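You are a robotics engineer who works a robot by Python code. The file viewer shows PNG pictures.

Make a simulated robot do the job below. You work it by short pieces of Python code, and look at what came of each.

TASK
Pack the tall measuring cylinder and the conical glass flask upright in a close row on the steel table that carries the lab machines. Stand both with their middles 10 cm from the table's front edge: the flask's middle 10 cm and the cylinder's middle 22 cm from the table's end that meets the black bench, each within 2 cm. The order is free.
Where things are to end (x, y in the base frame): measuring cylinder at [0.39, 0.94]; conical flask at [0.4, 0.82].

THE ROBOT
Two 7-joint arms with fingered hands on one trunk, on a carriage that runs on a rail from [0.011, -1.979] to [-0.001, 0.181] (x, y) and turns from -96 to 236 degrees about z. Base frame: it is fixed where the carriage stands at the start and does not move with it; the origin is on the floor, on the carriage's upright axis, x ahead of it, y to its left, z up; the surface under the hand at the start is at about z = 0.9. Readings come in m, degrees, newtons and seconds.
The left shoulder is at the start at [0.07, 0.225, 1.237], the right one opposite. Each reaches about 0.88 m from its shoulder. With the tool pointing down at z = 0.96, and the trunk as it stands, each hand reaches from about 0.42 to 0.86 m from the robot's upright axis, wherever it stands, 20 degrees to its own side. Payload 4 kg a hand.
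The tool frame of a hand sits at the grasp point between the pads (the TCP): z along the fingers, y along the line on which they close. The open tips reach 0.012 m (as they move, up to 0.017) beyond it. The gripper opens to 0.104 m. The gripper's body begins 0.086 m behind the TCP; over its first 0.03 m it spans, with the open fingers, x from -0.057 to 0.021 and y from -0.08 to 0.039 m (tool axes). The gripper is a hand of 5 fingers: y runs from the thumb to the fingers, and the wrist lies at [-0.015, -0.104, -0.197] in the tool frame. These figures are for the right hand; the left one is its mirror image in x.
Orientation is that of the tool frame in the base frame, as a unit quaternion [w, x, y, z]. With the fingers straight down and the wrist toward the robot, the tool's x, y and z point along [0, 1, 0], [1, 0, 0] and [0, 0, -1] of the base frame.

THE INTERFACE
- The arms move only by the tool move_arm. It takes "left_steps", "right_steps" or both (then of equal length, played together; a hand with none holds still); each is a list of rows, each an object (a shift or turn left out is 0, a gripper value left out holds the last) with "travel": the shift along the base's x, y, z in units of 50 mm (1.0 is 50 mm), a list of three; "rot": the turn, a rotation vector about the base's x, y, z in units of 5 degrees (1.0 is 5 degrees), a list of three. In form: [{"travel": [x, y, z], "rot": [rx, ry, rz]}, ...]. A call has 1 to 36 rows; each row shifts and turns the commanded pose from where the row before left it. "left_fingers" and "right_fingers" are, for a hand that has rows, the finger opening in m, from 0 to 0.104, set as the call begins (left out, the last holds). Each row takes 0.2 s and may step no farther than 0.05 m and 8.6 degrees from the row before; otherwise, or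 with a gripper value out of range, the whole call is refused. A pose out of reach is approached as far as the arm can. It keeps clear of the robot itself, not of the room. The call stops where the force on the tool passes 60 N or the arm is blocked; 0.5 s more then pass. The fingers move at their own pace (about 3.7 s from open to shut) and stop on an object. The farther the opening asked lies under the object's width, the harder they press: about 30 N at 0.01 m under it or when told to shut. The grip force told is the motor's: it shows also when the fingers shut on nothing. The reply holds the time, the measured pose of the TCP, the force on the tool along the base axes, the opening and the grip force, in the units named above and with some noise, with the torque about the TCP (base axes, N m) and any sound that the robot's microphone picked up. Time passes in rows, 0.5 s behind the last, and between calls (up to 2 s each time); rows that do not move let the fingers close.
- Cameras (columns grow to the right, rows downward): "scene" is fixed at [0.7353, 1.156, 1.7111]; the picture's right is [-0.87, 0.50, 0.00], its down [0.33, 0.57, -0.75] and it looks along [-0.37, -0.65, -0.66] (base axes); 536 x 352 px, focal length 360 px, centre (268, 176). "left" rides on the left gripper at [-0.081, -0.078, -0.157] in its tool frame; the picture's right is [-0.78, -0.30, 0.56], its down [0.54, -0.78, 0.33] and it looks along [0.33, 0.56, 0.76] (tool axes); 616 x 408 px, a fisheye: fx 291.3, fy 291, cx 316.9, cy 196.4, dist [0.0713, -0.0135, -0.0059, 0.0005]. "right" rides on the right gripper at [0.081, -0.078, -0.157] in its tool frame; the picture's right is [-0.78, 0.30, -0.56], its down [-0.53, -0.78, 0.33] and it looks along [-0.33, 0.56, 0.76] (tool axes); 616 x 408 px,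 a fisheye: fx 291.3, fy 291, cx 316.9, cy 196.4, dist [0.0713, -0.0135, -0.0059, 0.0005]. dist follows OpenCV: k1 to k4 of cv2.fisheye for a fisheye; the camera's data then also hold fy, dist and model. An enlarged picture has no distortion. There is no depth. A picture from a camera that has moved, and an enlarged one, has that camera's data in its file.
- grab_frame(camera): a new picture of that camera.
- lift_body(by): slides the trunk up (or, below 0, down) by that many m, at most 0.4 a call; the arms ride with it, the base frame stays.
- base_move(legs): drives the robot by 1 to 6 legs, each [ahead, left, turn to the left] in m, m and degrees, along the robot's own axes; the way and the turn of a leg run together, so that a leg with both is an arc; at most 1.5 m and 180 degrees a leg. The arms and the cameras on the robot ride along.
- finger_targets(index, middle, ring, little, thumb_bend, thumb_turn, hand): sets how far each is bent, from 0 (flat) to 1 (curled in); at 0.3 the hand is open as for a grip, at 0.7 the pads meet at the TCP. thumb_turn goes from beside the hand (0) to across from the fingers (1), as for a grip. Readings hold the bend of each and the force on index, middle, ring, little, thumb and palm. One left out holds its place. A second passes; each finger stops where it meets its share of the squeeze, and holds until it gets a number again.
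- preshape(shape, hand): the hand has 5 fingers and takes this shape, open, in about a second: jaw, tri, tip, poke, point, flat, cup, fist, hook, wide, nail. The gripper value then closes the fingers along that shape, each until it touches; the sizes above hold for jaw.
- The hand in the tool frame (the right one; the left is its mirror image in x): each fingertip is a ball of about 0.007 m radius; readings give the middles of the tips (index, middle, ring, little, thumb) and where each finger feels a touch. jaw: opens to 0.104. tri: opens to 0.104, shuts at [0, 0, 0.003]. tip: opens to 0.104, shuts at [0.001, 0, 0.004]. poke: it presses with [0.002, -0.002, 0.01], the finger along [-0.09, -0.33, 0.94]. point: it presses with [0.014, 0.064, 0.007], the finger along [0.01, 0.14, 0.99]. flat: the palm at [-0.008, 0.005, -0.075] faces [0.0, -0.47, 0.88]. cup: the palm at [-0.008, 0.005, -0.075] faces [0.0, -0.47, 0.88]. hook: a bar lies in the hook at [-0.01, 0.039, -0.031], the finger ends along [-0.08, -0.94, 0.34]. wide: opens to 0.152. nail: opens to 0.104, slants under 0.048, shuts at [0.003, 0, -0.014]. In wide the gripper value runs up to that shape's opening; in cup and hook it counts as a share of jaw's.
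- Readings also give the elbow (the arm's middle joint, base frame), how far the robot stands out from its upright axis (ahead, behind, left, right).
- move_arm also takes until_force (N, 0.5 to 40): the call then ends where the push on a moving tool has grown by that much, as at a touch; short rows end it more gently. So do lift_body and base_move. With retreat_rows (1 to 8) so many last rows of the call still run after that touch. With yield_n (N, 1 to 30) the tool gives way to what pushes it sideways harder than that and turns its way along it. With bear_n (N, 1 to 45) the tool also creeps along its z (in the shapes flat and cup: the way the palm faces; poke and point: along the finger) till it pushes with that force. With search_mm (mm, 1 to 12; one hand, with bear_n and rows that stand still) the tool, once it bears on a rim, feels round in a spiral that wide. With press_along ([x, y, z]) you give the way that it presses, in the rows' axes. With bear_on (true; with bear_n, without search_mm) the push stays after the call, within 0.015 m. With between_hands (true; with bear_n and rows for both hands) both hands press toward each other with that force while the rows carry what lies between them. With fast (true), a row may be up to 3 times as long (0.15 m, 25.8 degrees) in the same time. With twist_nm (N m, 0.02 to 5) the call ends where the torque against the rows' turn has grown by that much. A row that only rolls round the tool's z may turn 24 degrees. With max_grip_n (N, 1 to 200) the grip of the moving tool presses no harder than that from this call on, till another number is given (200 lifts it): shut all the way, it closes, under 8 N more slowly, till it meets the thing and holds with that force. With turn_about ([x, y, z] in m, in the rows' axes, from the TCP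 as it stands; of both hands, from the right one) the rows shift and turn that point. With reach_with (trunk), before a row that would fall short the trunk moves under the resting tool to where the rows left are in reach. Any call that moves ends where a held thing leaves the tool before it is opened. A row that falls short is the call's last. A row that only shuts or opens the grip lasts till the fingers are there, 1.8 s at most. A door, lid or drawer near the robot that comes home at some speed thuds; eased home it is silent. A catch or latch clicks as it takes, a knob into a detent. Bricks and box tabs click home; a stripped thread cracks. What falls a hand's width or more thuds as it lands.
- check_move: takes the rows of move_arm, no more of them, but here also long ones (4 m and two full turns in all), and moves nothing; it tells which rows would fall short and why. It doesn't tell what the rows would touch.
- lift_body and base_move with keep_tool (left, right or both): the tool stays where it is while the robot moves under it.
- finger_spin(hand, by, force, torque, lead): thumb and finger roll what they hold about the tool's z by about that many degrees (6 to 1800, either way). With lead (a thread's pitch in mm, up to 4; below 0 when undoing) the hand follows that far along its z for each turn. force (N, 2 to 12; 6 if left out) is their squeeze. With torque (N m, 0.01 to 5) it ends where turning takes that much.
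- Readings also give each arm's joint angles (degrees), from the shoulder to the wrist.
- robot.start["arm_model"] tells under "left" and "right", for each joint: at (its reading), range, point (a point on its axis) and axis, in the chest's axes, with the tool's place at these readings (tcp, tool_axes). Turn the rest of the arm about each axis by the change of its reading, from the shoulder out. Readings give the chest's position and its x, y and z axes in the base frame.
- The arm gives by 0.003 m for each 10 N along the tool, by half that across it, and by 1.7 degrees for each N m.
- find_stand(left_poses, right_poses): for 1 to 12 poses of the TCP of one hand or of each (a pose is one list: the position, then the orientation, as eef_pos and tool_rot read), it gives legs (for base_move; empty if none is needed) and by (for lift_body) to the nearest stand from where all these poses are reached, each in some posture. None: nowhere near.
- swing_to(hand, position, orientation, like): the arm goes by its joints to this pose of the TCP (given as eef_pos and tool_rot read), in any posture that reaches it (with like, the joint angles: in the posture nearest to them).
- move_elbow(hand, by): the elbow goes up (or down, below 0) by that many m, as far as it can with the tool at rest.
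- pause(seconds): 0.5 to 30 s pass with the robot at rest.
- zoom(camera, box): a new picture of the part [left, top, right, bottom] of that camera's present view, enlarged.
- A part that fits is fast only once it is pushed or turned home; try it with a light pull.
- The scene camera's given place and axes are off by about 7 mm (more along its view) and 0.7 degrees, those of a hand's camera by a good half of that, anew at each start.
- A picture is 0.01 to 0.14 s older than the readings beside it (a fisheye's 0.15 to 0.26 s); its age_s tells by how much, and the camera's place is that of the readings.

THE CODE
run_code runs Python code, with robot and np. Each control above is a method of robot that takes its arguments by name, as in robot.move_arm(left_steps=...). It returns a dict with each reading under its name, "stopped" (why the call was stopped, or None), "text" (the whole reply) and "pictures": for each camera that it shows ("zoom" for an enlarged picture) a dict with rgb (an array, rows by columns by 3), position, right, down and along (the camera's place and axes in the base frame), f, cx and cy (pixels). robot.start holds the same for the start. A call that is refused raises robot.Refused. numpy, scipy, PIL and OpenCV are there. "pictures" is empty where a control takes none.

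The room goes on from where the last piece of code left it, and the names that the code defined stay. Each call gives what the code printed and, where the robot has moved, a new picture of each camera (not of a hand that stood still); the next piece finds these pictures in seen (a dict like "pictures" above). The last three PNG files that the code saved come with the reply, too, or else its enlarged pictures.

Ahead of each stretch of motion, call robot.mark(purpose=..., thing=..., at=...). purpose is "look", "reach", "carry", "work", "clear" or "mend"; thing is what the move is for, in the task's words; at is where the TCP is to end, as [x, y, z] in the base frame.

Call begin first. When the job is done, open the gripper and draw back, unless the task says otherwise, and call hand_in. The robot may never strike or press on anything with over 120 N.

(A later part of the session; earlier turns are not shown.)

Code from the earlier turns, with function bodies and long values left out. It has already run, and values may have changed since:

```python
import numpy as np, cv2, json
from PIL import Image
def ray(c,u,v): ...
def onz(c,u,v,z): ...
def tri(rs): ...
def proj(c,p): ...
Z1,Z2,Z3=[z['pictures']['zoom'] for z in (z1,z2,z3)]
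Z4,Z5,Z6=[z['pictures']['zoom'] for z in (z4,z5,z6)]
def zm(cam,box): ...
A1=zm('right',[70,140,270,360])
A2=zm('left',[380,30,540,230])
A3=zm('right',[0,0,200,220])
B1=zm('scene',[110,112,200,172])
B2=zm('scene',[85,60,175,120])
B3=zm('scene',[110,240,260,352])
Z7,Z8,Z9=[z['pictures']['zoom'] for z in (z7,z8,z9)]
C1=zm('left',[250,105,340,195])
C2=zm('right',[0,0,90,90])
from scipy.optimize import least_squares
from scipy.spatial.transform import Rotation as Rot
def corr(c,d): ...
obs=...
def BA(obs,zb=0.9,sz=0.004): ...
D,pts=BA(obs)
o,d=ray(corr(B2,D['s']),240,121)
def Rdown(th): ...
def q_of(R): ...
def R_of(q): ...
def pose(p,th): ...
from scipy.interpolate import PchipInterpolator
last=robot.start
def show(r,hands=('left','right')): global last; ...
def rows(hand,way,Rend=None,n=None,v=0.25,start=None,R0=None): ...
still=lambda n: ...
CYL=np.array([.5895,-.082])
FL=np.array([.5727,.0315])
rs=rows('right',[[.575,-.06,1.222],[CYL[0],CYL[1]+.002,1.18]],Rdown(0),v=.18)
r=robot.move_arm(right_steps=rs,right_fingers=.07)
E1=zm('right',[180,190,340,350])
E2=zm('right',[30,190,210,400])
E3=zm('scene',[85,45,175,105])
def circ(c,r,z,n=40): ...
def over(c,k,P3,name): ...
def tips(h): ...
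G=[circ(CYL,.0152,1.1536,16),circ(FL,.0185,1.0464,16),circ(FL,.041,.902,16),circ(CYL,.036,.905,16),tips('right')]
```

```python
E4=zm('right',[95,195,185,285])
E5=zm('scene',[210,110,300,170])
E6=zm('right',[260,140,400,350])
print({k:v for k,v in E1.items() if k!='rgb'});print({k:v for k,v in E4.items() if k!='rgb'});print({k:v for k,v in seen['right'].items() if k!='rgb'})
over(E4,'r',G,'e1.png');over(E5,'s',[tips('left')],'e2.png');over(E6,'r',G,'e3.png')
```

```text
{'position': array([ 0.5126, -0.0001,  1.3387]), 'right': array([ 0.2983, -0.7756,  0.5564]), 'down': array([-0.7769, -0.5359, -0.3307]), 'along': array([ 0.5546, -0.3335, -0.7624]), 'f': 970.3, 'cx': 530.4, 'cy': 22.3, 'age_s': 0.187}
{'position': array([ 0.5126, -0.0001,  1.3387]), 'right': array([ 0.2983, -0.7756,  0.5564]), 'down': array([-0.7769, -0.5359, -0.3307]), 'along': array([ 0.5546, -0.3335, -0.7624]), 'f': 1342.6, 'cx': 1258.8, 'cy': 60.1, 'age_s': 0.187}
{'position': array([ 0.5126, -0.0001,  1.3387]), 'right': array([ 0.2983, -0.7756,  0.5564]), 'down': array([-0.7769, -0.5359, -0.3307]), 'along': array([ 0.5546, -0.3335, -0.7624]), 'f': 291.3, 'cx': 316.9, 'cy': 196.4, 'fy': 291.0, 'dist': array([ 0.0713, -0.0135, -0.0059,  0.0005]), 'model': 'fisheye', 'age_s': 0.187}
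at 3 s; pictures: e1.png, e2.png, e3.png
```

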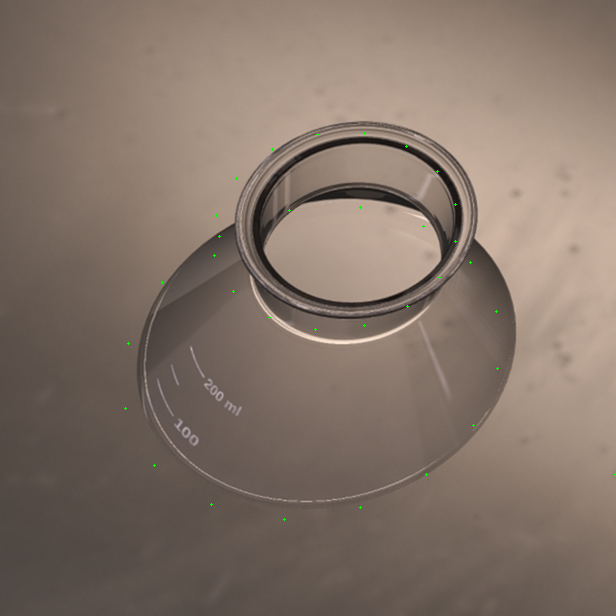

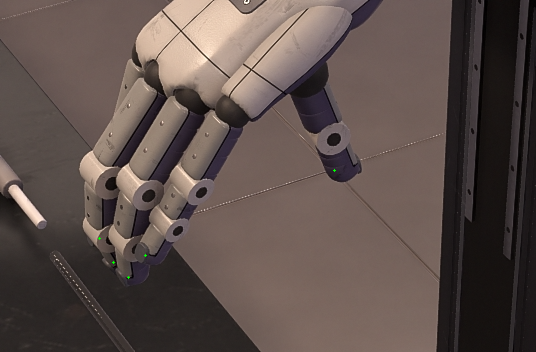

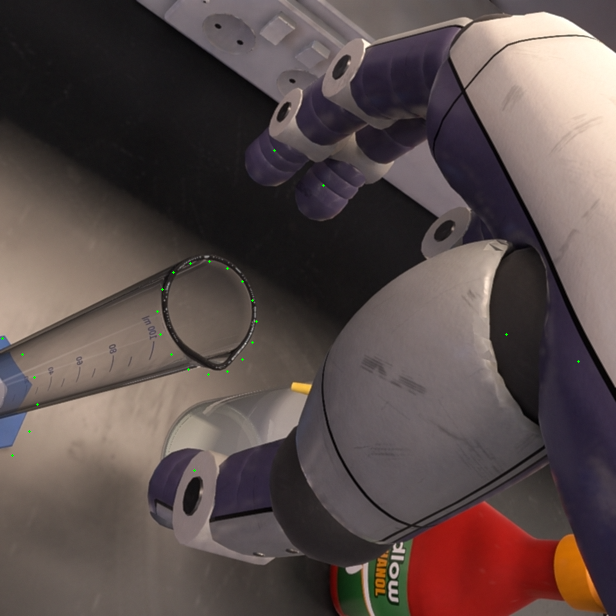

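```python
T=tips('right');TL=tips('left')
known=[('r',E6,269,163,T[0]),('r',E6,319,197,T[1]),('r',E6,181,482,T[4]),('s',E3,171,188,T[0]),('s',E3,316,152,T[4]),('s',E5,341,170,TL[4]),('s',E5,133,274,TL[2])]
obs['frim'].append(('r',E4,356,219))
obs['cb'].append(('r',E1,173,315))
obs['pip1'].append(('r',E2,225,142));obs['pip2'].append(('r',E2,96,269));obs['but'].append(('r',E2,460,233))
obs['ct']=[('r',E1,457,210),('s',B2,240,121)]
def BA(obs,known,zb=0.9,sz=0.003):
    names=list(obs);ci={'s':0,'l':1,'r':2}
    x0=np.concatenate([np.zeros(18)]+[tri([ray(c,u,v) for k,c,u,v in obs[n]])[0] for n in names])
    sig=np.array([.004,.004,.007]+[np.radians(.5)]*3+([.003,.003,.004]+[np.radians(.3)]*3)*2)
    def res(x):
        r=[x[:18]/sig];pp={}
        for i,n in enumerate(names):
            p=x[18+3*i:21+3*i];pp[n]=p
            for k,c,u,v in obs[n]:
                o,d=ray(corr(c,x[6*ci[k]:6*ci[k]+6]),u,v)
                q=(p-o);r.append(np.cross(q/np.linalg.norm(q),d)/(0.0008 if k=='s' else 0.003))
            if n in('bc','plb'): r.append([(p[2]-zb)/sz])
        r.append((pp['ct']-pp['cb'])[:2]/.0007)
        for k,c,u,v,p in known:
            o,d=ray(corr(c,x[6*ci[k]:6*ci[k]+6]),u,v);r.append(np.cross(p-o,d)/.002)
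        return np.concatenate(r)
    s=least_squares(res,x0)
    cov=np.linalg.inv(s.jac.T@s.jac);sd=np.sqrt(np.diag(cov))
    D={k:s.x[6*i:6*i+6] for k,i in ci.items()}
    print('cost',s.cost)
    for k in D: print(k,D[k][:3],np.degrees(D[k][3:]))
    pts={n:s.x[18+3*i:21+3*i] for i,n in enumerate(names)}
    for i,n in enumerate(names): print(n,pts[n],sd[18+3*i:21+3*i])
    return D,pts
D,pts=BA(obs,known)
print('rim',[onz(corr(E1,D['r']),u,v,pts['ct'][2]) for u,v in [(400,205),(515,210),(455,144),(472,285)]])
```

```text
cost 12.247704894883391
s [ 0.0046 -0.0023 -0.0047] [ 0.2886 -0.1942 -0.4902]
l [-0.0021 -0.0032  0.0067] [ 0.1085 -0.0514 -0.2089]
r [ 0.002   0.0004 -0.0009] [ 0.1791 -0.0821 -0.0184]
pl1 [0.6785 0.5123 0.9427] [0.0017 0.002  0.002 ]
pl2 [0.7593 0.5145 0.9442] [0.0019 0.0021 0.0021]
pl3 [0.6741 0.6349 0.9434] [0.0019 0.0025 0.0027]
pl4 [0.755  0.6371 0.9436] [0.0021 0.0025 0.0028]
plb [0.6771 0.5127 0.8994] [0.003  0.0028 0.0026]
pip1 [0.4568 0.1182 0.9099] [0.0013 0.0017 0.002 ]
pip2 [0.3669 0.1178 0.9115] [0.0014 0.0018 0.0021]
but [ 0.442  -0.1166  0.9131] [0.0015 0.0022 0.0028]
frim [0.5784 0.0303 1.0443] [0.0011 0.0014 0.0017]
b1 [0.5575 0.2276 0.9944] [0.0013 0.0016 0.0017]
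b2 [0.4965 0.3672 0.9938] [0.0013 0.0016 0.0016]
tc [0.2959 0.7251 0.8998] [0.0022 0.0026 0.0025]
bc [0.2954 0.7038 0.901 ] [0.0021 0.0025 0.0021]
cb [ 0.596  -0.0838  0.9143] [0.0012 0.0016 0.0023]
ct [ 0.5961 -0.0837  1.151 ] [0.0011 0.0015 0.0018]
rim [array([ 0.5904, -0.0705,  1.151 ]), array([ 0.6035, -0.0973,  1.151 ]), array([ 0.6099, -0.0771,  1.151 ]), array([ 0.5827, -0.0933,  1.151 ])]
at 3 s; pictures: none, as the robot has not moved
```

```python
CYL=np.array([.5955,-.0837]);FL=np.array([.578,.0303])
robot.mark(purpose='reach',thing='measuring cylinder',at=[.5955,-.0837,1.125])
r=robot.move_arm(right_steps=rows('right',[[.5945,-.083,1.155],[.5955,-.0832,1.125]],v=.1),right_fingers=.055);show(r,['right'])
if not r['stopped'] and max(r['right_finger forces'])<1 and abs(r['right_wrist_force'][2])<3:
    r=robot.move_arm(right_steps=still(4),right_fingers=0.0,max_grip_n=14);show(r,['right'])
F1=zm('right',[180,140,400,350]);F2=zm('scene',[75,50,195,150])
```

```text
t 4.2 stopped None base [0.0, 0.0013, 0.2] chest [0.0009, 0.0012, 1.2353]
  right eef_pos [0.5949, -0.0827, 1.1243]
  right tool_rot [0.0, 0.707, 0.707, 0.0]
  right wrist_force [0.0, 0.5, -0.8]
  right ft_torque [0.0, 0.0, -0.01]
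  right finger_gap 0.055
  right gripper_force 0.1
  right finger forces [0.1, 0.0, 0.0, 0.0, 0.0, 0.0]
  right fingertips [[0.0071, 0.034, 0.0046], [-0.009, 0.0346, 0.0046], [-0.0257, -0.0065, -0.0548], [-0.0363, -0.008, -0.0625], [0.0002, -0.0355, 0.0031]]
  right joint angles [94.2, 31.9, -80.8, 101.8, 61.2, -87.1, 68.4]
  right elbow [0.3657, -0.389, 1.2615]
  right joints allow a turn about the tool's z of [130.0, -150.0]
t 6.5 stopped None base [0.0, 0.0013, 0.2] chest [0.0009, 0.0012, 1.2353]
  right eef_pos [0.5948, -0.0827, 1.1239]
  right tool_rot [-0.001, 0.707, 0.707, 0.0]
  right wrist_force [0.0, 0.0, 0.8]
  right ft_torque [0.05, 0.01, 0.02]
  right finger_gap 0.0222
  right gripper_force 14.0
  right finger forces [6.4, 6.2, 0.1, 0.0, 12.4, 0.0]
  right fingertips [[0.0085, 0.0173, 0.0034], [-0.0086, 0.0187, 0.0029], [-0.0258, -0.0066, -0.0633], [-0.0351, -0.0078, -0.0684], [0.0, -0.0195, 0.0034]]
  right joint angles [94.1, 31.9, -80.8, 101.9, 61.3, -87.1, 68.4]
  right elbow [0.3657, -0.389, 1.2615]
  left_mean force [0.14, -0.09, -0.05]
  right_mean force [-0.06, 0.01, 0.0]
  right_touch [[0.0083, 0.0125, 0.0036], [-0.007, 0.0138, 0.0033], None, None, [-0.001, -0.015, 0.0029]]
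  right joints allow a turn about the tool's z of [130.0, -150.0]
at 7 s; pictures: scene, right, 039_zoom.png, 040_zoom.png
```

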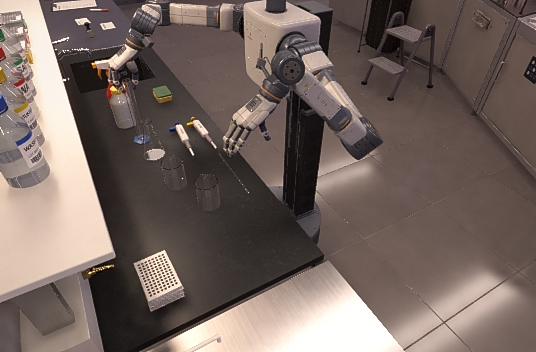

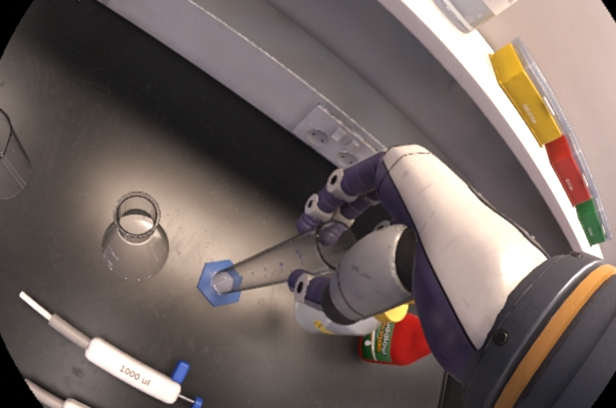

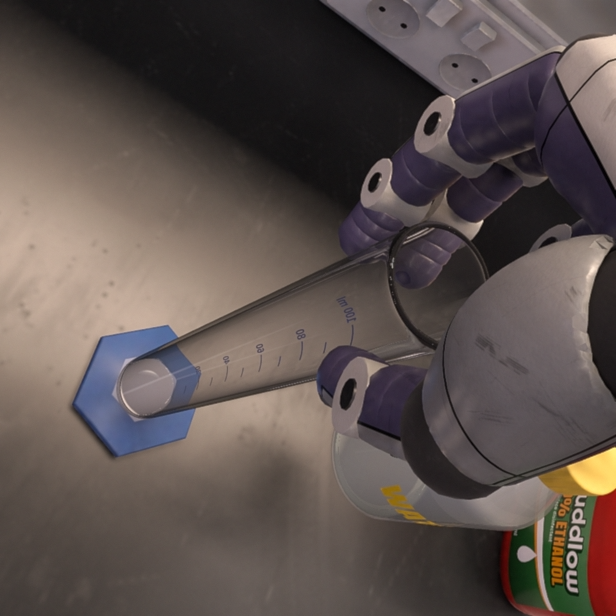

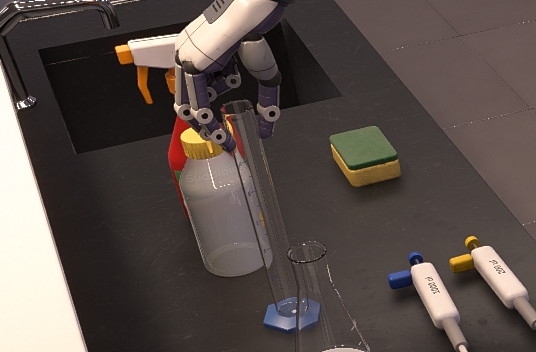

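```python
sp,e=tri([ray(corr(E1,D['r']),562,307),ray(corr(B2,D['s']),202,195)]);print('spout tip',sp,e,np.linalg.norm(sp[:2]-CYL))
grip_c=dict(last)
if np.linalg.norm(sp[:2]-CYL)>.05:
    robot.mark(purpose='carry',thing='measuring cylinder',at=[.595,-.083,1.264])
    r=robot.lift_body(by=.14);show(r)
    F3=zm('right',[180,140,400,350])
```

```text
spout tip [ 0.6212 -0.166   1.0713] [np.float64(0.0003639366356185792), np.float64(0.0003639366356183667)] 0.08616572182930839
t 8.8 stopped None base [0.0, 0.0013, 0.2] chest [0.0011, -0.0011, 1.3765]
  left eef_pos [0.3941, 0.4493, 1.2888]
  left tool_rot [-0.001, 0.707, 0.707, 0.0]
  left wrist_force [-0.2, -0.3, -0.1]
  left ft_torque [0.01, -0.01, 0.02]
  left finger_gap 0.1037
  left gripper_force 0.0
  left finger forces [0.1, 0.0, 0.1, 0.1, 0.0, 0.0]
  left fingertips [[-0.006, 0.0579, 0.0029], [0.0114, 0.059, 0.0039], [0.0286, 0.0599, 0.0006], [0.0424, 0.0566, -0.0192], [-0.0002, -0.0593, 0.0021]]
  left joint angles [-2.6, 67.2, 43.5, 124.5, 76.5, -101.0, 18.0]
  left elbow [0.0765, 0.5442, 1.2584]
  right eef_pos [0.5949, -0.0822, 1.2635]
  right tool_rot [-0.001, 0.707, 0.707, 0.0]
  right wrist_force [0.3, 0.2, -0.5]
  right ft_torque [0.01, 0.01, -0.01]
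  right finger_gap 0.0218
  right gripper_force 13.9
  right finger forces [6.7, 6.8, 0.0, 0.0, 12.1, 0.0]
  right fingertips [[0.0088, 0.0159, 0.0037], [-0.0086, 0.0187, 0.0029], [-0.0251, -0.005, -0.0642], [-0.0363, -0.005, -0.0697], [0.0003, -0.0195, 0.0029]]
  right joint angles [93.8, 31.8, -80.4, 101.9, 61.0, -87.4, 68.3]
  right elbow [0.3701, -0.3855, 1.3993]
  right_touch [[0.0078, 0.012, 0.0049], [-0.0067, 0.0143, 0.0031], None, None, [-0.0005, -0.0145, 0.0034]]
at 9 s; pictures: scene, right, left, 043_zoom.png
```

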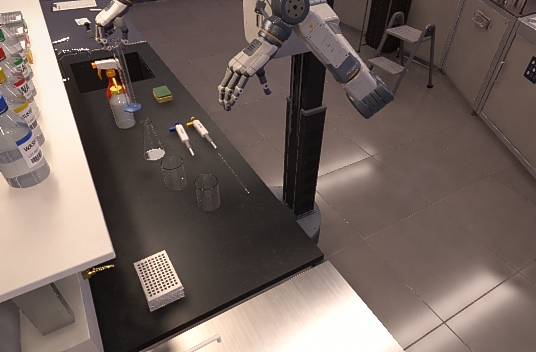

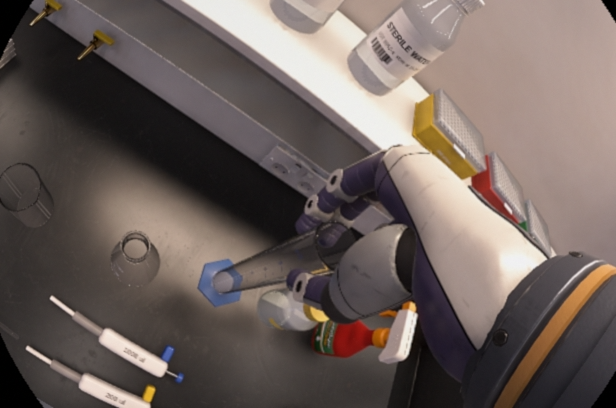

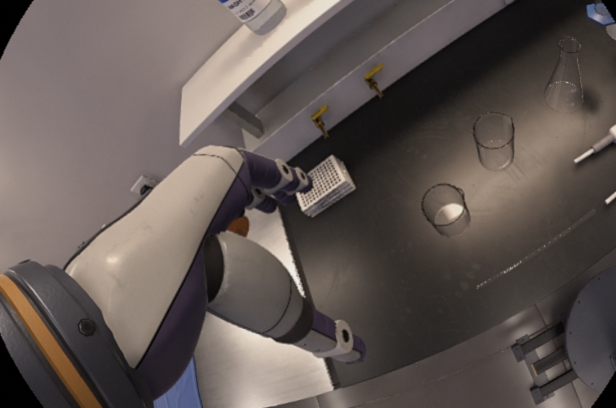

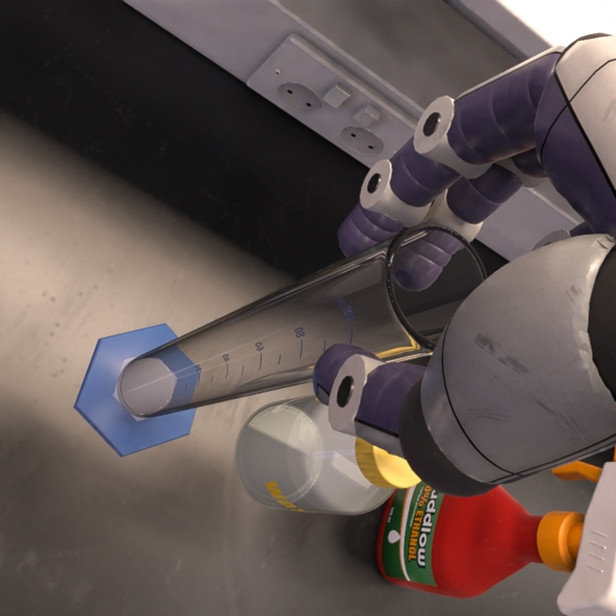

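```python
G1=zm('left',[140,250,360,408])
cl=corr(seen['left'],D['l'])
print('blue',[onz(cl,u,v,.9) for u,v in [(191,352),(201,407)]])
over(G1,'l',[circ([.396,.823],.041,.9),circ([.395,.943],.033,.9)],'e1.png')
ls=rows('left',[[.52,.17,1.17],[FL[0],FL[1],1.078]],Rdown(-15),n=15)
rs=rows('right',[[.51,-.115,1.265],[.46,-.23,1.265]],Rdown(-10),n=11)+still(4)
ck=robot.check_move(left_steps=ls+[{'travel':[0,0,-1.1]}],right_steps=rs+still(1));print(ck['text'])
if 'every row is in reach' in ck['text']:
    robot.mark(purpose='reach',thing='conical flask',at=[.578,.030,1.026])
    robot.preshape(shape='tri',hand='left')
    r=robot.move_arm(left_steps=ls,right_steps=rs,left_fingers=.066);show(r)
    G2=zm('left',[240,160,440,360])
    over(G2,'l',[circ(FL,.0185,1.0443,16),circ(FL,.041,.902,16),tips('left')],'e2.png')
```

```text
blue [array([0.5013, 1.1933, 0.9   ]), array([0.3287, 1.1926, 0.9   ])]
every row is in reach
left fingertips at the last pose, as now bent (base frame): [[0.632, 0.01, 1.021], [0.637, 0.026, 1.02], [0.642, 0.042, 1.024], [0.643, 0.058, 1.043], [0.52, 0.046, 1.022]]
right fingertips at the last pose, as now bent (base frame): [[0.477, -0.224, 1.262], [0.476, -0.242, 1.263], [0.45, -0.253, 1.331], [0.448, -0.265, 1.336], [0.44, -0.225, 1.263]]
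Traceback (most recent call last):
  File "code14", line 12, in <module>
    r=robot.move_arm(left_steps=ls,right_steps=rs,left_fingers=.066);show(r)
Refused: row 8 steps farther than a row can; nothing moved
at 10 s; pictures: scene, e1.png
```

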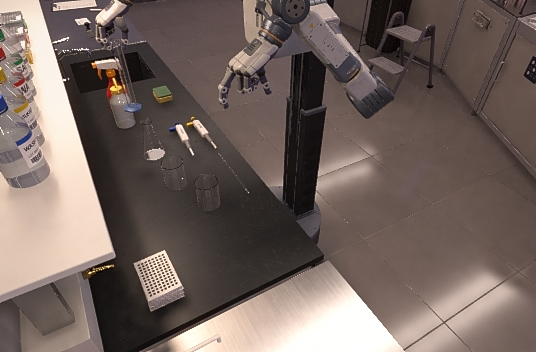

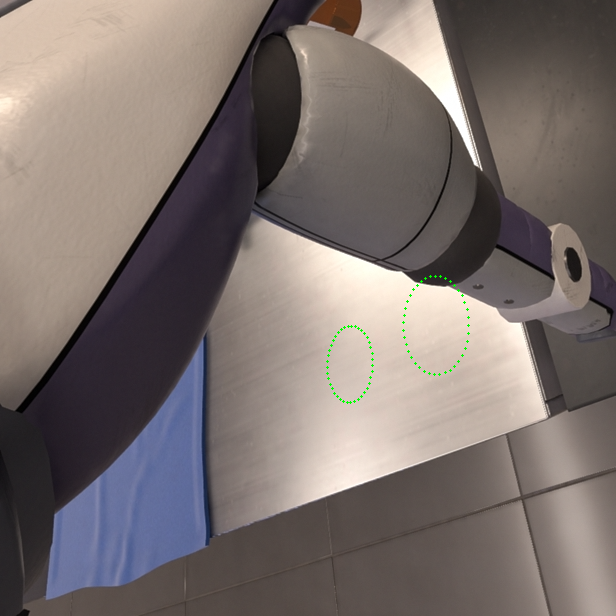

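```python
ls=rows('left',[[.52,.17,1.17],[FL[0],FL[1],1.078]],Rdown(-15),n=17)
rs=rows('right',[[.51,-.115,1.265],[.46,-.23,1.265]],Rdown(-10),n=12)+still(5)
r=robot.move_arm(left_steps=ls,right_steps=rs,left_fingers=.066);show(r)
G2=zm('left',[240,160,440,360])
over(G2,'l',[circ(FL,.0185,1.0443,16),circ(FL,.041,.902,16),tips('left')],'e2.png')
G3=zm('scene',[95,80,215,170])
over(G3,'s',[circ(FL,.0185,1.0443,16),circ(FL,.0165,1.022,16),circ(FL,.041,.902,16),tips('left')],'e3.png')
```

```text
t 13.9 stopped None base [0.0, 0.0013, 0.2] chest [-0.0019, -0.0002, 1.3768]
  left eef_pos [0.5758, 0.0316, 1.0775]
  left tool_rot [-0.002, 0.792, 0.611, 0.0]
  left wrist_force [0.4, -0.2, -0.6]
  left ft_torque [-0.03, 0.03, -0.01]
  left finger_gap 0.0653
  left gripper_force 0.1
  left finger forces [0.0, 0.1, 0.0, 0.0, 0.1, 0.0]
  left fingertips [[-0.0086, 0.0395, 0.0039], [0.0098, 0.0398, 0.0041], [0.0256, -0.0065, -0.0549], [0.0365, -0.0081, -0.0619], [-0.0002, -0.0407, 0.0034]]
  left joint angles [45.8, 18.9, -51.2, 101.7, 24.8, -85.9, 40.0]
  left elbow [0.3143, 0.3217, 1.1596]
  right eef_pos [0.4603, -0.2301, 1.2653]
  right tool_rot [0.001, 0.767, 0.642, 0.0]
  right wrist_force [0.1, 0.6, -1.2]
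  right ft_torque [-0.01, 0.01, -0.01]
  right finger_gap 0.0218
  right gripper_force 13.9
  right finger forces [7.3, 7.2, 0.0, 0.0, 12.4, 0.0]
  right fingertips [[0.0088, 0.0159, 0.0037], [-0.0095, 0.0176, 0.0035], [-0.025, -0.0043, -0.0651], [-0.037, -0.0045, -0.0711], [0.0003, -0.0195, 0.0029]]
  right joint angles [93.0, 62.6, -74.6, 133.7, 66.7, -95.3, 77.0]
  right elbow [0.2423, -0.5195, 1.3921]
  right_touch [[0.0071, 0.0121, 0.0033], [-0.0068, 0.0133, 0.0033], None, None, [0.0004, -0.015, 0.0031]]
  left joints allow a turn about the tool's z of [190.0, -50.0]
  right joints allow a turn about the tool's z of [100.0, -240.0]
at 14 s; pictures: scene, right, left, e2.png, e3.png
```

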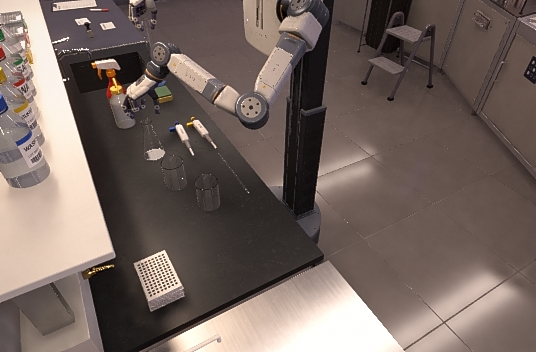

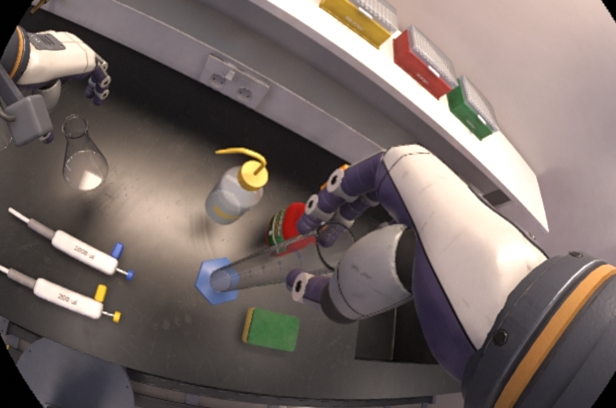

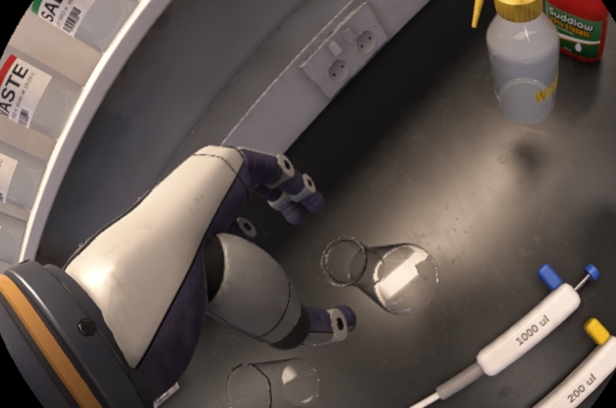

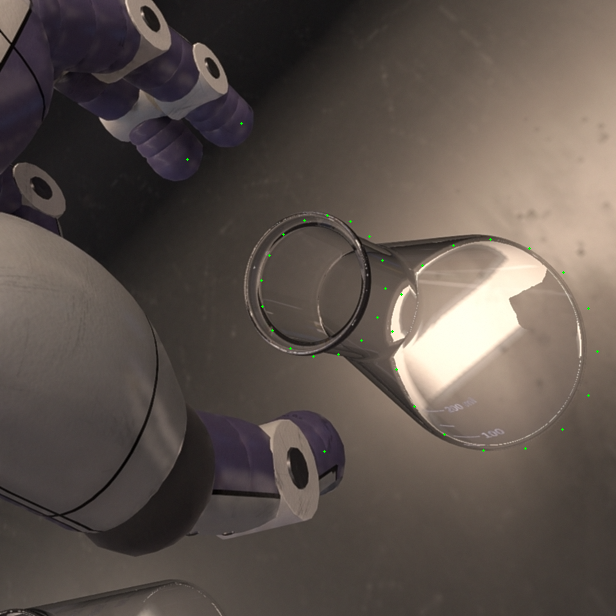

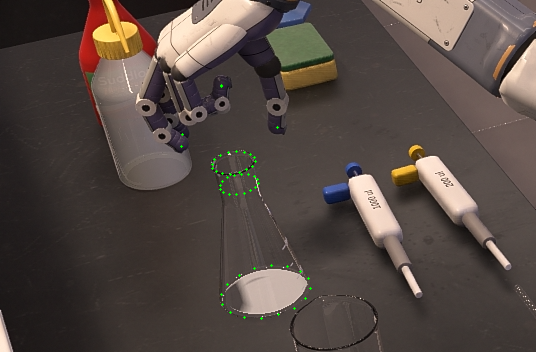

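```python
TL2=tips('left')
robot.mark(purpose='reach',thing='conical flask',at=[.578,.0305,1.029])
r=robot.move_arm(left_steps=rows('left',[[.578,.0305,1.029]],v=.1),left_fingers=.058);show(r,['left'])
if not r['stopped'] and max(r['left_finger forces'])<1 and abs(r['left_wrist_force'][2])<3:
    r=robot.move_arm(left_steps=still(4),left_fingers=0.0,max_grip_n=14);show(r,['left'])
H1=zm('left',[240,160,470,370])
```

```text
t 15.1 stopped None base [0.0, 0.0013, 0.2] chest [-0.0018, -0.0001, 1.3768]
  left eef_pos [0.5801, 0.0306, 1.0309]
  left tool_rot [-0.001, 0.792, 0.61, 0.0]
  left wrist_force [0.5, 0.5, -0.2]
  left ft_torque [-0.02, 0.02, 0.02]
  left finger_gap 0.0577
  left gripper_force 0.2
  left finger forces [0.1, 0.1, 0.0, 0.0, 0.0, 0.0]
  left fingertips [[-0.0085, 0.0364, 0.0046], [0.0094, 0.0358, 0.0035], [0.0256, -0.0065, -0.0549], [0.0368, -0.0074, -0.0611], [-0.0001, -0.0372, 0.0032]]
  left joint angles [42.1, 18.8, -52.8, 97.5, 21.6, -79.3, 39.7]
  left elbow [0.2994, 0.322, 1.1453]
  right_touch [[0.0075, 0.0116, 0.004], [-0.0064, 0.014, 0.003], None, None, [0.0, -0.0151, 0.0039]]
  left joints allow a turn about the tool's z of [150.0, -70.0]
t 17.9 stopped None base [0.0, 0.0013, 0.2] chest [-0.0018, -0.0002, 1.3768]
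  left eef_pos [0.58, 0.0303, 1.0311]
  left tool_rot [-0.001, 0.792, 0.61, 0.0]
  left wrist_force [-0.4, -0.3, 0.1]
  left ft_torque [0.03, 0.0, 0.01]
  left finger_gap 0.0257
  left gripper_force 13.2
  left finger forces [6.1, 6.0, 0.0, 0.1, 12.4, 0.1]
  left fingertips [[-0.0087, 0.0196, 0.0044], [0.0096, 0.0194, 0.0042], [0.0247, -0.0061, -0.0644], [0.0352, -0.0072, -0.07], [0.0003, -0.0237, 0.0036]]
  left joint angles [42.1, 18.9, -52.8, 97.6, 21.6, -79.3, 39.7]
  left elbow [0.2994, 0.322, 1.1453]
  left_mean force [-0.19, 0.06, 0.15]
  left_touch [[-0.0075, 0.0142, 0.0041], [0.0073, 0.0156, 0.004], None, None, [-0.0004, -0.0191, 0.0029]]
  right_mean force [-0.04, -0.06, -1.23]
  right_touch [[0.0068, 0.0118, 0.0038], [-0.0065, 0.0141, 0.0044], None, None, [0.0, -0.0157, 0.0037]]
  left joints allow a turn about the tool's z of [150.0, -70.0]
at 18 s; pictures: scene, left, 056_zoom.png
```

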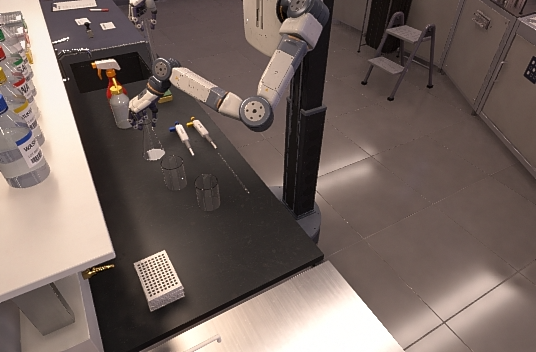

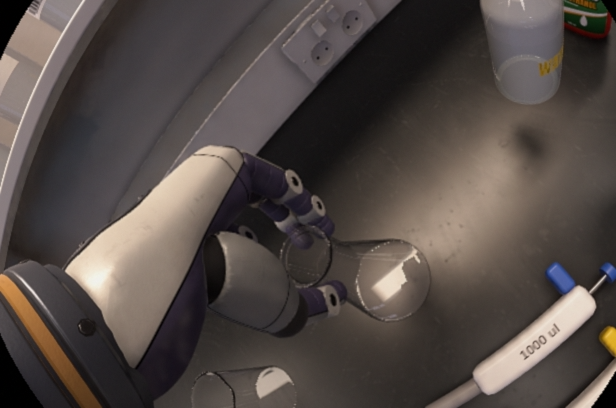

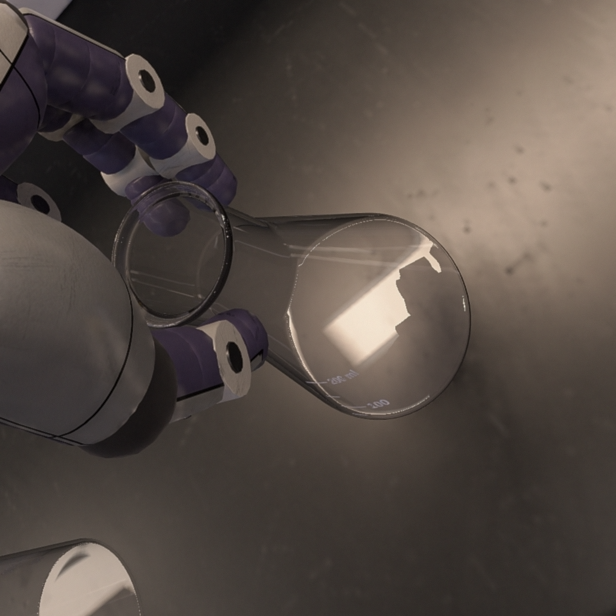

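```python
grip_f=dict(last)
robot.mark(purpose='carry',thing='conical flask',at=[.397,.824,1.031])
r=robot.move_arm(left_steps=rows('left',[[.581,.032,1.085],[.588,.06,1.15],[.60,.13,1.175]],Rdown(-10),v=.2));show(r)
H2=zm('left',[240,160,470,370])
print(r['stands out'])
```

```text
t 19.9 stopped None base [0.0, 0.0013, 0.2] chest [0.0009, 0.001, 1.3783]
  left eef_pos [0.6006, 0.1288, 1.1743]
  left tool_rot [0.003, 0.768, 0.641, 0.001]
  left wrist_force [0.3, 0.6, -1.6]
  left ft_torque [0.0, 0.0, 0.0]
  left finger_gap 0.0259
  left gripper_force 14.0
  left finger forces [6.7, 7.7, 0.0, 0.1, 14.0, 0.0]
  left fingertips [[-0.0079, 0.019, 0.0037], [0.0096, 0.0194, 0.0042], [0.0255, -0.0045, -0.0663], [0.037, -0.0064, -0.071], [0.0003, -0.0237, 0.0036]]
  left joint angles [52.3, 27.4, -39.6, 104.9, 35.8, -94.1, 34.7]
  left elbow [0.3237, 0.3704, 1.201]
  right eef_pos [0.4607, -0.2306, 1.2655]
  right tool_rot [0.001, 0.767, 0.642, 0.0]
  right wrist_force [0.1, -0.1, -1.1]
  right ft_torque [-0.01, 0.02, 0.0]
  right finger_gap 0.0218
  right gripper_force 14.0
  right finger forces [7.4, 7.6, 0.1, 0.1, 12.9, 0.1]
  right fingertips [[0.0088, 0.0159, 0.0037], [-0.0095, 0.0176, 0.0035], [-0.025, -0.0043, -0.0651], [-0.037, -0.0045, -0.0711], [0.0002, -0.0192, 0.0031]]
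  right joint angles [92.9, 62.8, -74.6, 133.7, 66.7, -95.2, 76.9]
  right elbow [0.2429, -0.5178, 1.3912]
  left_touch [[-0.0056, 0.0157, 0.0038], [0.007, 0.0156, 0.0041], None, None, [0.0013, -0.0187, 0.0031]]
  right_touch [[0.0073, 0.0117, 0.004], [-0.0056, 0.0132, 0.0033], None, None, [0.0001, -0.0149, 0.0029]]
  left joints allow a turn about the tool's z of [190.0, -40.0]
[0.661, 0.228, 0.447, 2.2]
at 20 s; pictures: scene, left, 059_zoom.png
```

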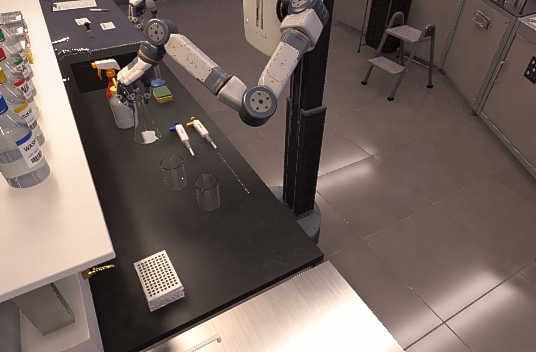

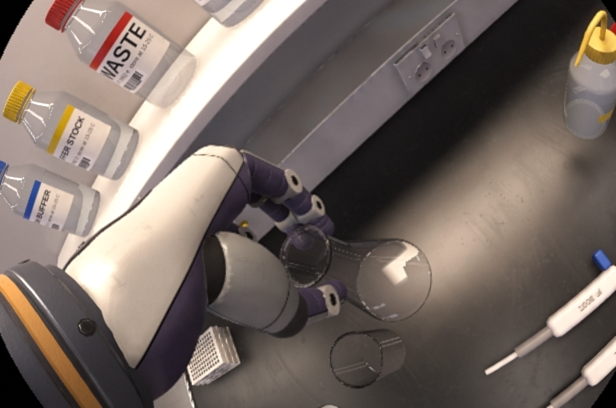

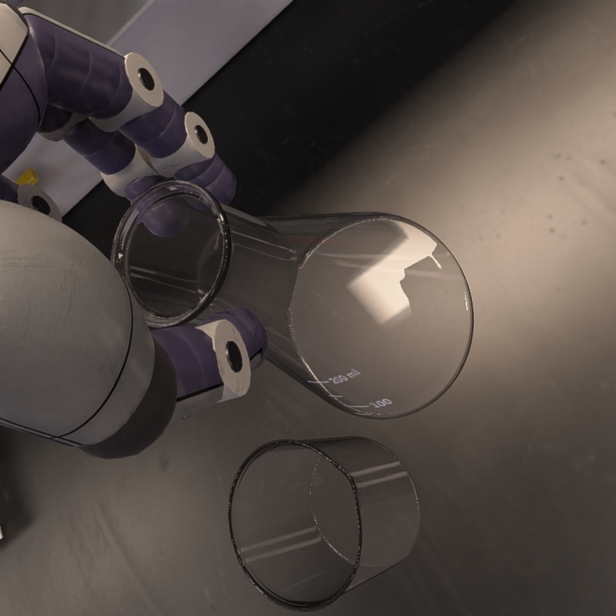

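```python
robot.mark(purpose='carry',thing='conical flask',at=[.397,.824,1.031])
r=robot.base_move(legs=[[0,.178,0],[0,0,45]]);show(r);print(r['chest axes'])
H3=zm('left',[240,160,470,370]);F4=zm('right',[180,140,400,350])
```

```text
t 23.6 stopped None base [0.0015, 0.1793, 43.8] chest [-0.0002, 0.1762, 1.3785]
  left eef_pos [0.3451, 0.6862, 1.1734]
  left tool_rot [0.002, 0.473, 0.881, 0.002]
  left wrist_force [-0.1, -0.1, -0.9]
  left ft_torque [0.02, 0.01, -0.01]
  left finger_gap 0.026
  left gripper_force 14.1
  left finger forces [6.9, 8.0, 0.0, 0.1, 14.2, 0.0]
  left fingertips [[-0.0079, 0.019, 0.0037], [0.0096, 0.0194, 0.0042], [0.0255, -0.0045, -0.0663], [0.037, -0.0064, -0.071], [0.0007, -0.024, 0.0026]]
  left joint angles [52.3, 27.3, -39.7, 104.9, 35.7, -94.1, 34.7]
  left elbow [-0.0242, 0.6711, 1.2005]
  right eef_pos [0.4912, 0.3293, 1.2664]
  right tool_rot [0.0, 0.472, 0.882, 0.001]
  right wrist_force [0.3, 0.7, -1.3]
  right ft_torque [0.01, -0.01, 0.01]
  right finger_gap 0.0208
  right gripper_force 14.2
  right finger forces [7.3, 8.0, 0.0, 0.0, 12.4, 0.0]
  right fingertips [[0.0073, 0.0157, 0.0042], [-0.0089, 0.0167, 0.0031], [-0.025, -0.0043, -0.0651], [-0.037, -0.0045, -0.0711], [0.0007, -0.0205, 0.0026]]
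  right joint angles [92.9, 62.8, -74.6, 133.7, 66.7, -95.2, 76.9]
  right elbow [0.5294, -0.0283, 1.3911]
  left_touch [[-0.0064, 0.0158, 0.0039], [0.0067, 0.016, 0.0038], None, None, [0.0008, -0.0192, 0.0033]]
  right_touch [[0.0066, 0.0116, 0.004], [-0.0059, 0.0126, 0.0037], None, None, [0.001, -0.0148, 0.0033]]
[[0.7218, 0.6921, -0.0002], [-0.6921, 0.7218, 0.0008], [0.0007, -0.0005, 1.0]]
at 24 s; pictures: scene, right, left, 062_zoom.png, 063_zoom.png
```

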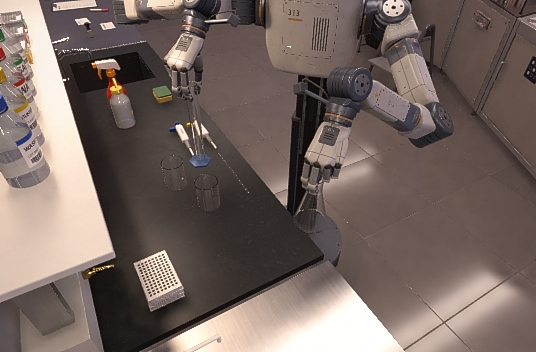

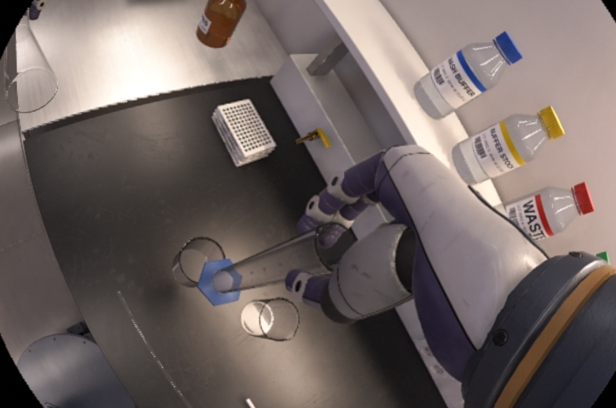

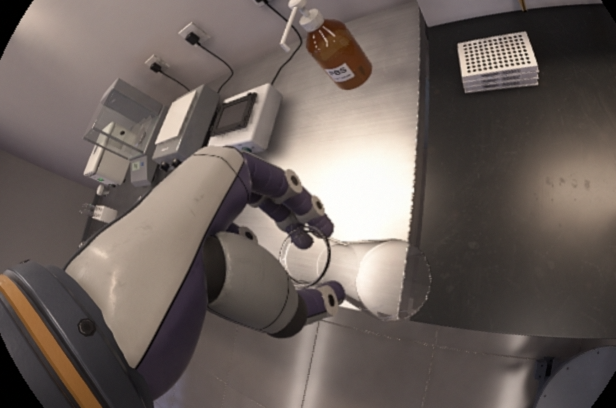

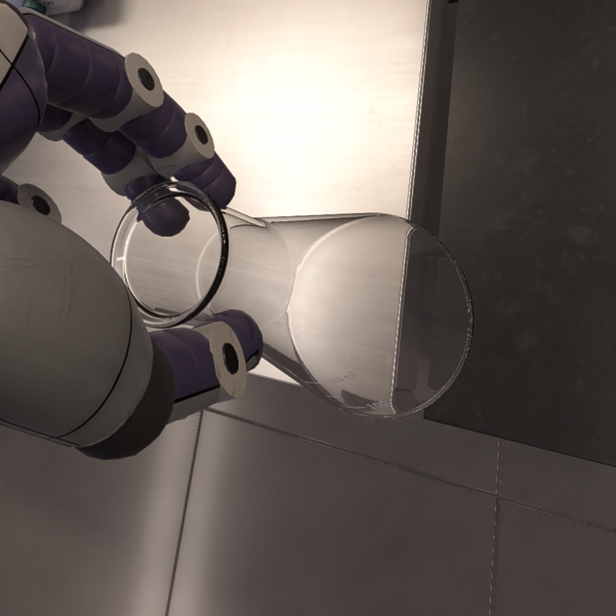

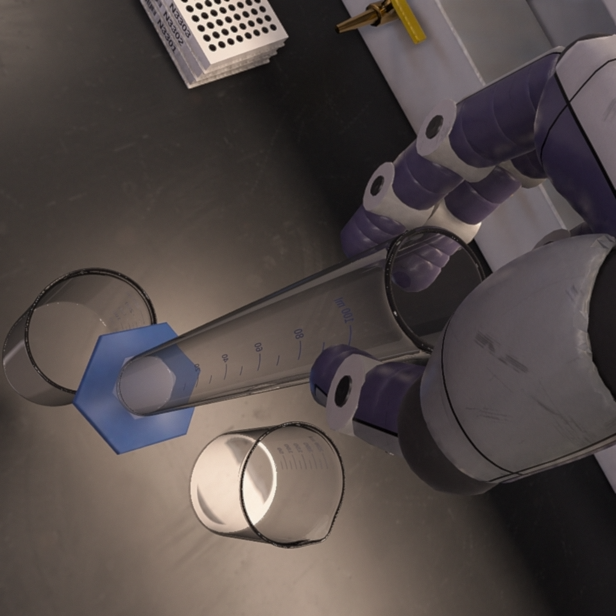

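```python
print('corner',onz(corr(H3,D['l']),391,410,.9),onz(corr(H3,D['l']),424,419,.9))
ls=rows('left',[[.385,.79,1.125],[.398,.824,1.043]],Rdown(34),v=.18)
ck=robot.check_move(left_steps=ls+[{'travel':[0,0,-.4]}]);print(ck['text'])
if 'every row is in reach' in ck['text']:
    robot.mark(purpose='carry',thing='conical flask',at=[.398,.824,1.031])
    r=robot.move_arm(left_steps=ls);show(r,['left'])
    if not r['stopped']:
        r=robot.move_arm(left_steps=[{'travel':[0,0,-.05]} for _ in range(8)],until_force=2.0);show(r,['left'])
    H4=zm('left',[240,160,470,370]);S1=zm('scene',[230,200,420,352])
```

```text
corner [0.2971 0.7232 0.9   ] [0.2967 0.7034 0.9   ]
every row is in reach
left fingertips at the last pose, as now bent (base frame): [[0.417, 0.828, 1.02], [0.408, 0.843, 1.02], [0.379, 0.843, 1.09], [0.371, 0.852, 1.095], [0.377, 0.811, 1.021]]
t 25.8 stopped None base [0.0015, 0.1793, 43.8] chest [0.0001, 0.1791, 1.3781]
  left eef_pos [0.3984, 0.8247, 1.046]
  left tool_rot [0.001, 0.47, 0.883, 0.0]
  left wrist_force [0.7, 0.3, -1.4]
  left ft_torque [-0.06, 0.01, -0.01]
  left finger_gap 0.026
  left gripper_force 14.3
  left finger forces [7.1, 7.7, 0.1, 0.0, 14.1, 0.1]
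  left fingertips [[-0.0079, 0.019, 0.0037], [0.0096, 0.0194, 0.0042], [0.0255, -0.0045, -0.0663], [0.037, -0.0064, -0.071], [0.0003, -0.0237, 0.0028]]
  left joint angles [53.4, 20.9, -40.2, 63.8, 35.2, -64.4, 14.2]
  left elbow [0.0099, 0.6517, 1.1958]
  left_touch [[-0.0058, 0.0152, 0.0045], [0.0066, 0.016, 0.0038], None, None, [0.0001, -0.0188, 0.0025]]
  right_touch [[0.0066, 0.0123, 0.0038], [-0.0058, 0.0142, 0.0048], None, None, [-0.0015, -0.015, 0.0035]]
  left joints allow a turn about the tool's z of [50.0, -80.0]
t 27.9 stopped stopped in row 8 (left hand): the force on the tool changed by as much as was asked; the commanded pose now lies on the row's line, as far along as the tool got base [0.0015, 0.1793, 43.8] chest [0.0003, 0.1792, 1.3781]
  left eef_pos [0.3978, 0.8252, 1.0295]
  left tool_rot [0.001, 0.47, 0.883, 0.0]
  left wrist_force [0.1, 0.0, 1.0]
  left ft_torque [0.03, 0.0, -0.01]
  left finger_gap 0.0253
  left gripper_force 14.0
  left finger forces [6.7, 7.9, 0.1, 0.0, 13.6, 0.0]
  left fingertips [[-0.0087, 0.0175, 0.0044], [0.0072, 0.0193, 0.0041], [0.0255, -0.0045, -0.0663], [0.037, -0.0064, -0.071], [0.0003, -0.0237, 0.0028]]
  left joint angles [52.3, 20.7, -40.2, 62.9, 34.8, -62.7, 13.9]
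  left elbow [0.0117, 0.6494, 1.1951]
  left_touch [[-0.0071, 0.0138, 0.0044], [0.0064, 0.0155, 0.0034], None, None, [0.001, -0.0193, 0.0026]]
  right_touch [[0.0072, 0.0125, 0.0039], [-0.0061, 0.014, 0.0042], None, None, [-0.0003, -0.0147, 0.0027]]
  left joints allow a turn about the tool's z of [50.0, -80.0]
  stopped in row 8 (left hand) the force on the tool changed by as much as was asked; the commanded pose now lies on the row's line, as far along as the tool got
at 28 s; pictures: scene, left, 068_zoom.png, 069_zoom.png
```

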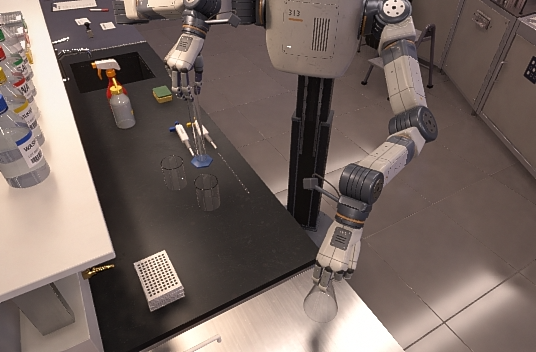

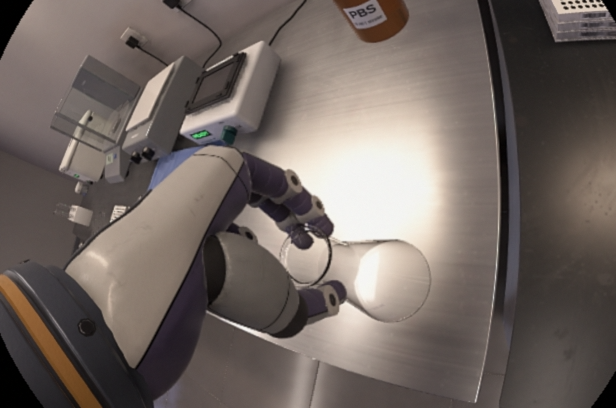

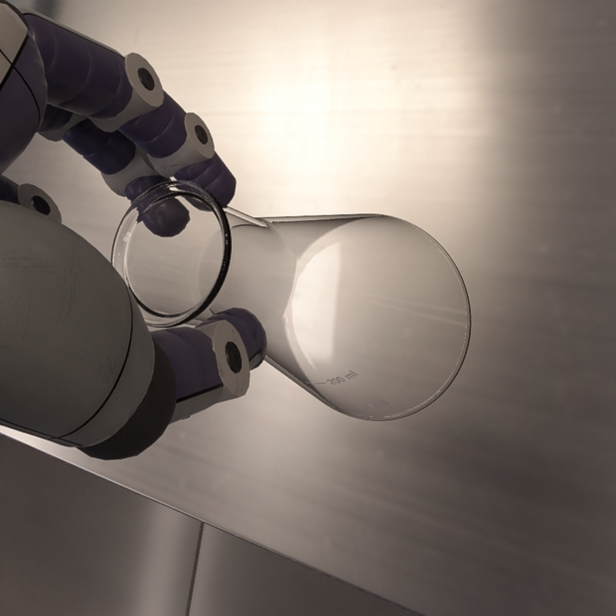

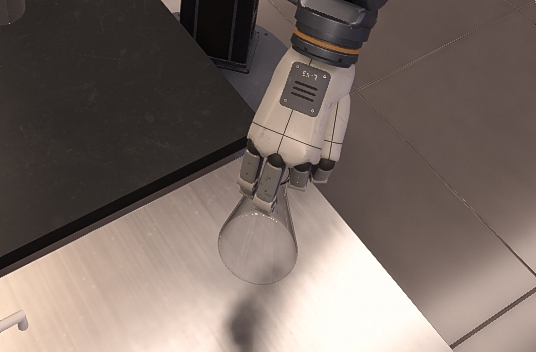

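```python
cl=corr(seen['left'],D['l'])
fb=onz(corr(H4,D['l']),378,318,.902);co=onz(cl,477,402,.9);print('left',fb,co,fb-co)
fs=onz(corr(S1,D['s']),258,248,.902);print('scene',fs,fs-pts['tc'])
if np.abs((fs-pts['tc'])[:2]-.1).max()<.009:
    robot.mark(purpose='clear',thing='conical flask',at=[.24,.72,1.16])
    r=robot.move_arm(left_steps=still(3),left_fingers=.066);show(r,['left'])
    if r['left_finger_gap']>.052:
        r=robot.move_arm(left_steps=rows('left',[[.397,.824,1.075],[.37,.806,1.115],[.24,.72,1.16]],Rdown(44),v=.22));show(r)
```

```text
left [0.3935 0.8214 0.902 ] [0.2959 0.7238 0.9   ] [0.0976 0.0977 0.002 ]
scene [0.3957 0.8278 0.902 ] [0.0998 0.1027 0.0022]
t 29.7 stopped None base [0.0015, 0.1793, 43.8] chest [-0.0001, 0.1788, 1.3781]
  left eef_pos [0.3978, 0.8249, 1.0294]
  left tool_rot [0.001, 0.47, 0.883, 0.0]
  left wrist_force [-1.0, -0.5, -0.1]
  left ft_torque [0.0, -0.02, -0.02]
  left finger_gap 0.0657
  left gripper_force 0.1
  left finger forces [0.0, 0.0, 0.0, 0.1, 0.0, 0.1]
  left fingertips [[-0.0088, 0.0396, 0.0042], [0.0074, 0.0408, 0.0038], [0.0254, -0.0067, -0.0564], [0.0363, -0.008, -0.0616], [0.0001, -0.0406, 0.002]]
  left joint angles [52.3, 20.6, -40.2, 62.8, 34.8, -62.6, 13.9]
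  left elbow [0.0117, 0.6494, 1.1951]
  left_mean force [-0.03, -0.12, -0.14]
  right_mean force [-0.12, 0.01, -1.23]
  right_touch [[0.0061, 0.0124, 0.0042], [-0.0059, 0.0142, 0.0038], None, None, [-0.0004, -0.015, 0.0035]]
  left joints allow a turn about the tool's z of [50.0, -80.0]
t 31.9 stopped None base [0.0015, 0.1793, 43.8] chest [0.0002, 0.1787, 1.3783]
  left eef_pos [0.239, 0.7194, 1.161]
  left tool_rot [-0.003, 0.39, 0.921, 0.001]
  left wrist_force [-0.1, -1.0, -0.8]
  left ft_torque [-0.01, 0.01, -0.02]
  left finger_gap 0.0657
  left gripper_force 0.1
  left finger forces [0.1, 0.0, 0.0, 0.0, 0.1, 0.1]
  left fingertips [[-0.0088, 0.0396, 0.0042], [0.0074, 0.0408, 0.0038], [0.0248, -0.0061, -0.055], [0.0363, -0.008, -0.0616], [0.0001, -0.0406, 0.002]]
  left joint angles [41.0, 40.5, -30.7, 118.4, 36.3, -97.2, 40.9]
  left elbow [-0.1217, 0.672, 1.1897]
  right eef_pos [0.4919, 0.3308, 1.2662]
  right tool_rot [0.0, 0.472, 0.882, 0.001]
  right wrist_force [-0.1, 1.0, -1.3]
  right ft_torque [0.01, 0.02, 0.01]
  right finger_gap 0.0206
  right gripper_force 13.6
  right finger forces [7.3, 7.3, 0.0, 0.1, 12.3, 0.0]
  right fingertips [[0.0073, 0.0157, 0.0042], [-0.0088, 0.0172, 0.0044], [-0.025, -0.0043, -0.0651], [-0.037, -0.0045, -0.0711], [-0.0003, -0.0196, 0.0025]]
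  right joint angles [92.9, 62.8, -74.6, 133.7, 66.6, -95.1, 76.9]
  right elbow [0.5294, -0.0283, 1.3911]
  right_touch [[0.0071, 0.0114, 0.0045], [-0.0059, 0.0136, 0.0041], None, None, [-0.0002, -0.0146, 0.0041]]
  left joints allow a turn about the tool's z of [210.0, -120.0]
at 32 s; pictures: scene, left
```

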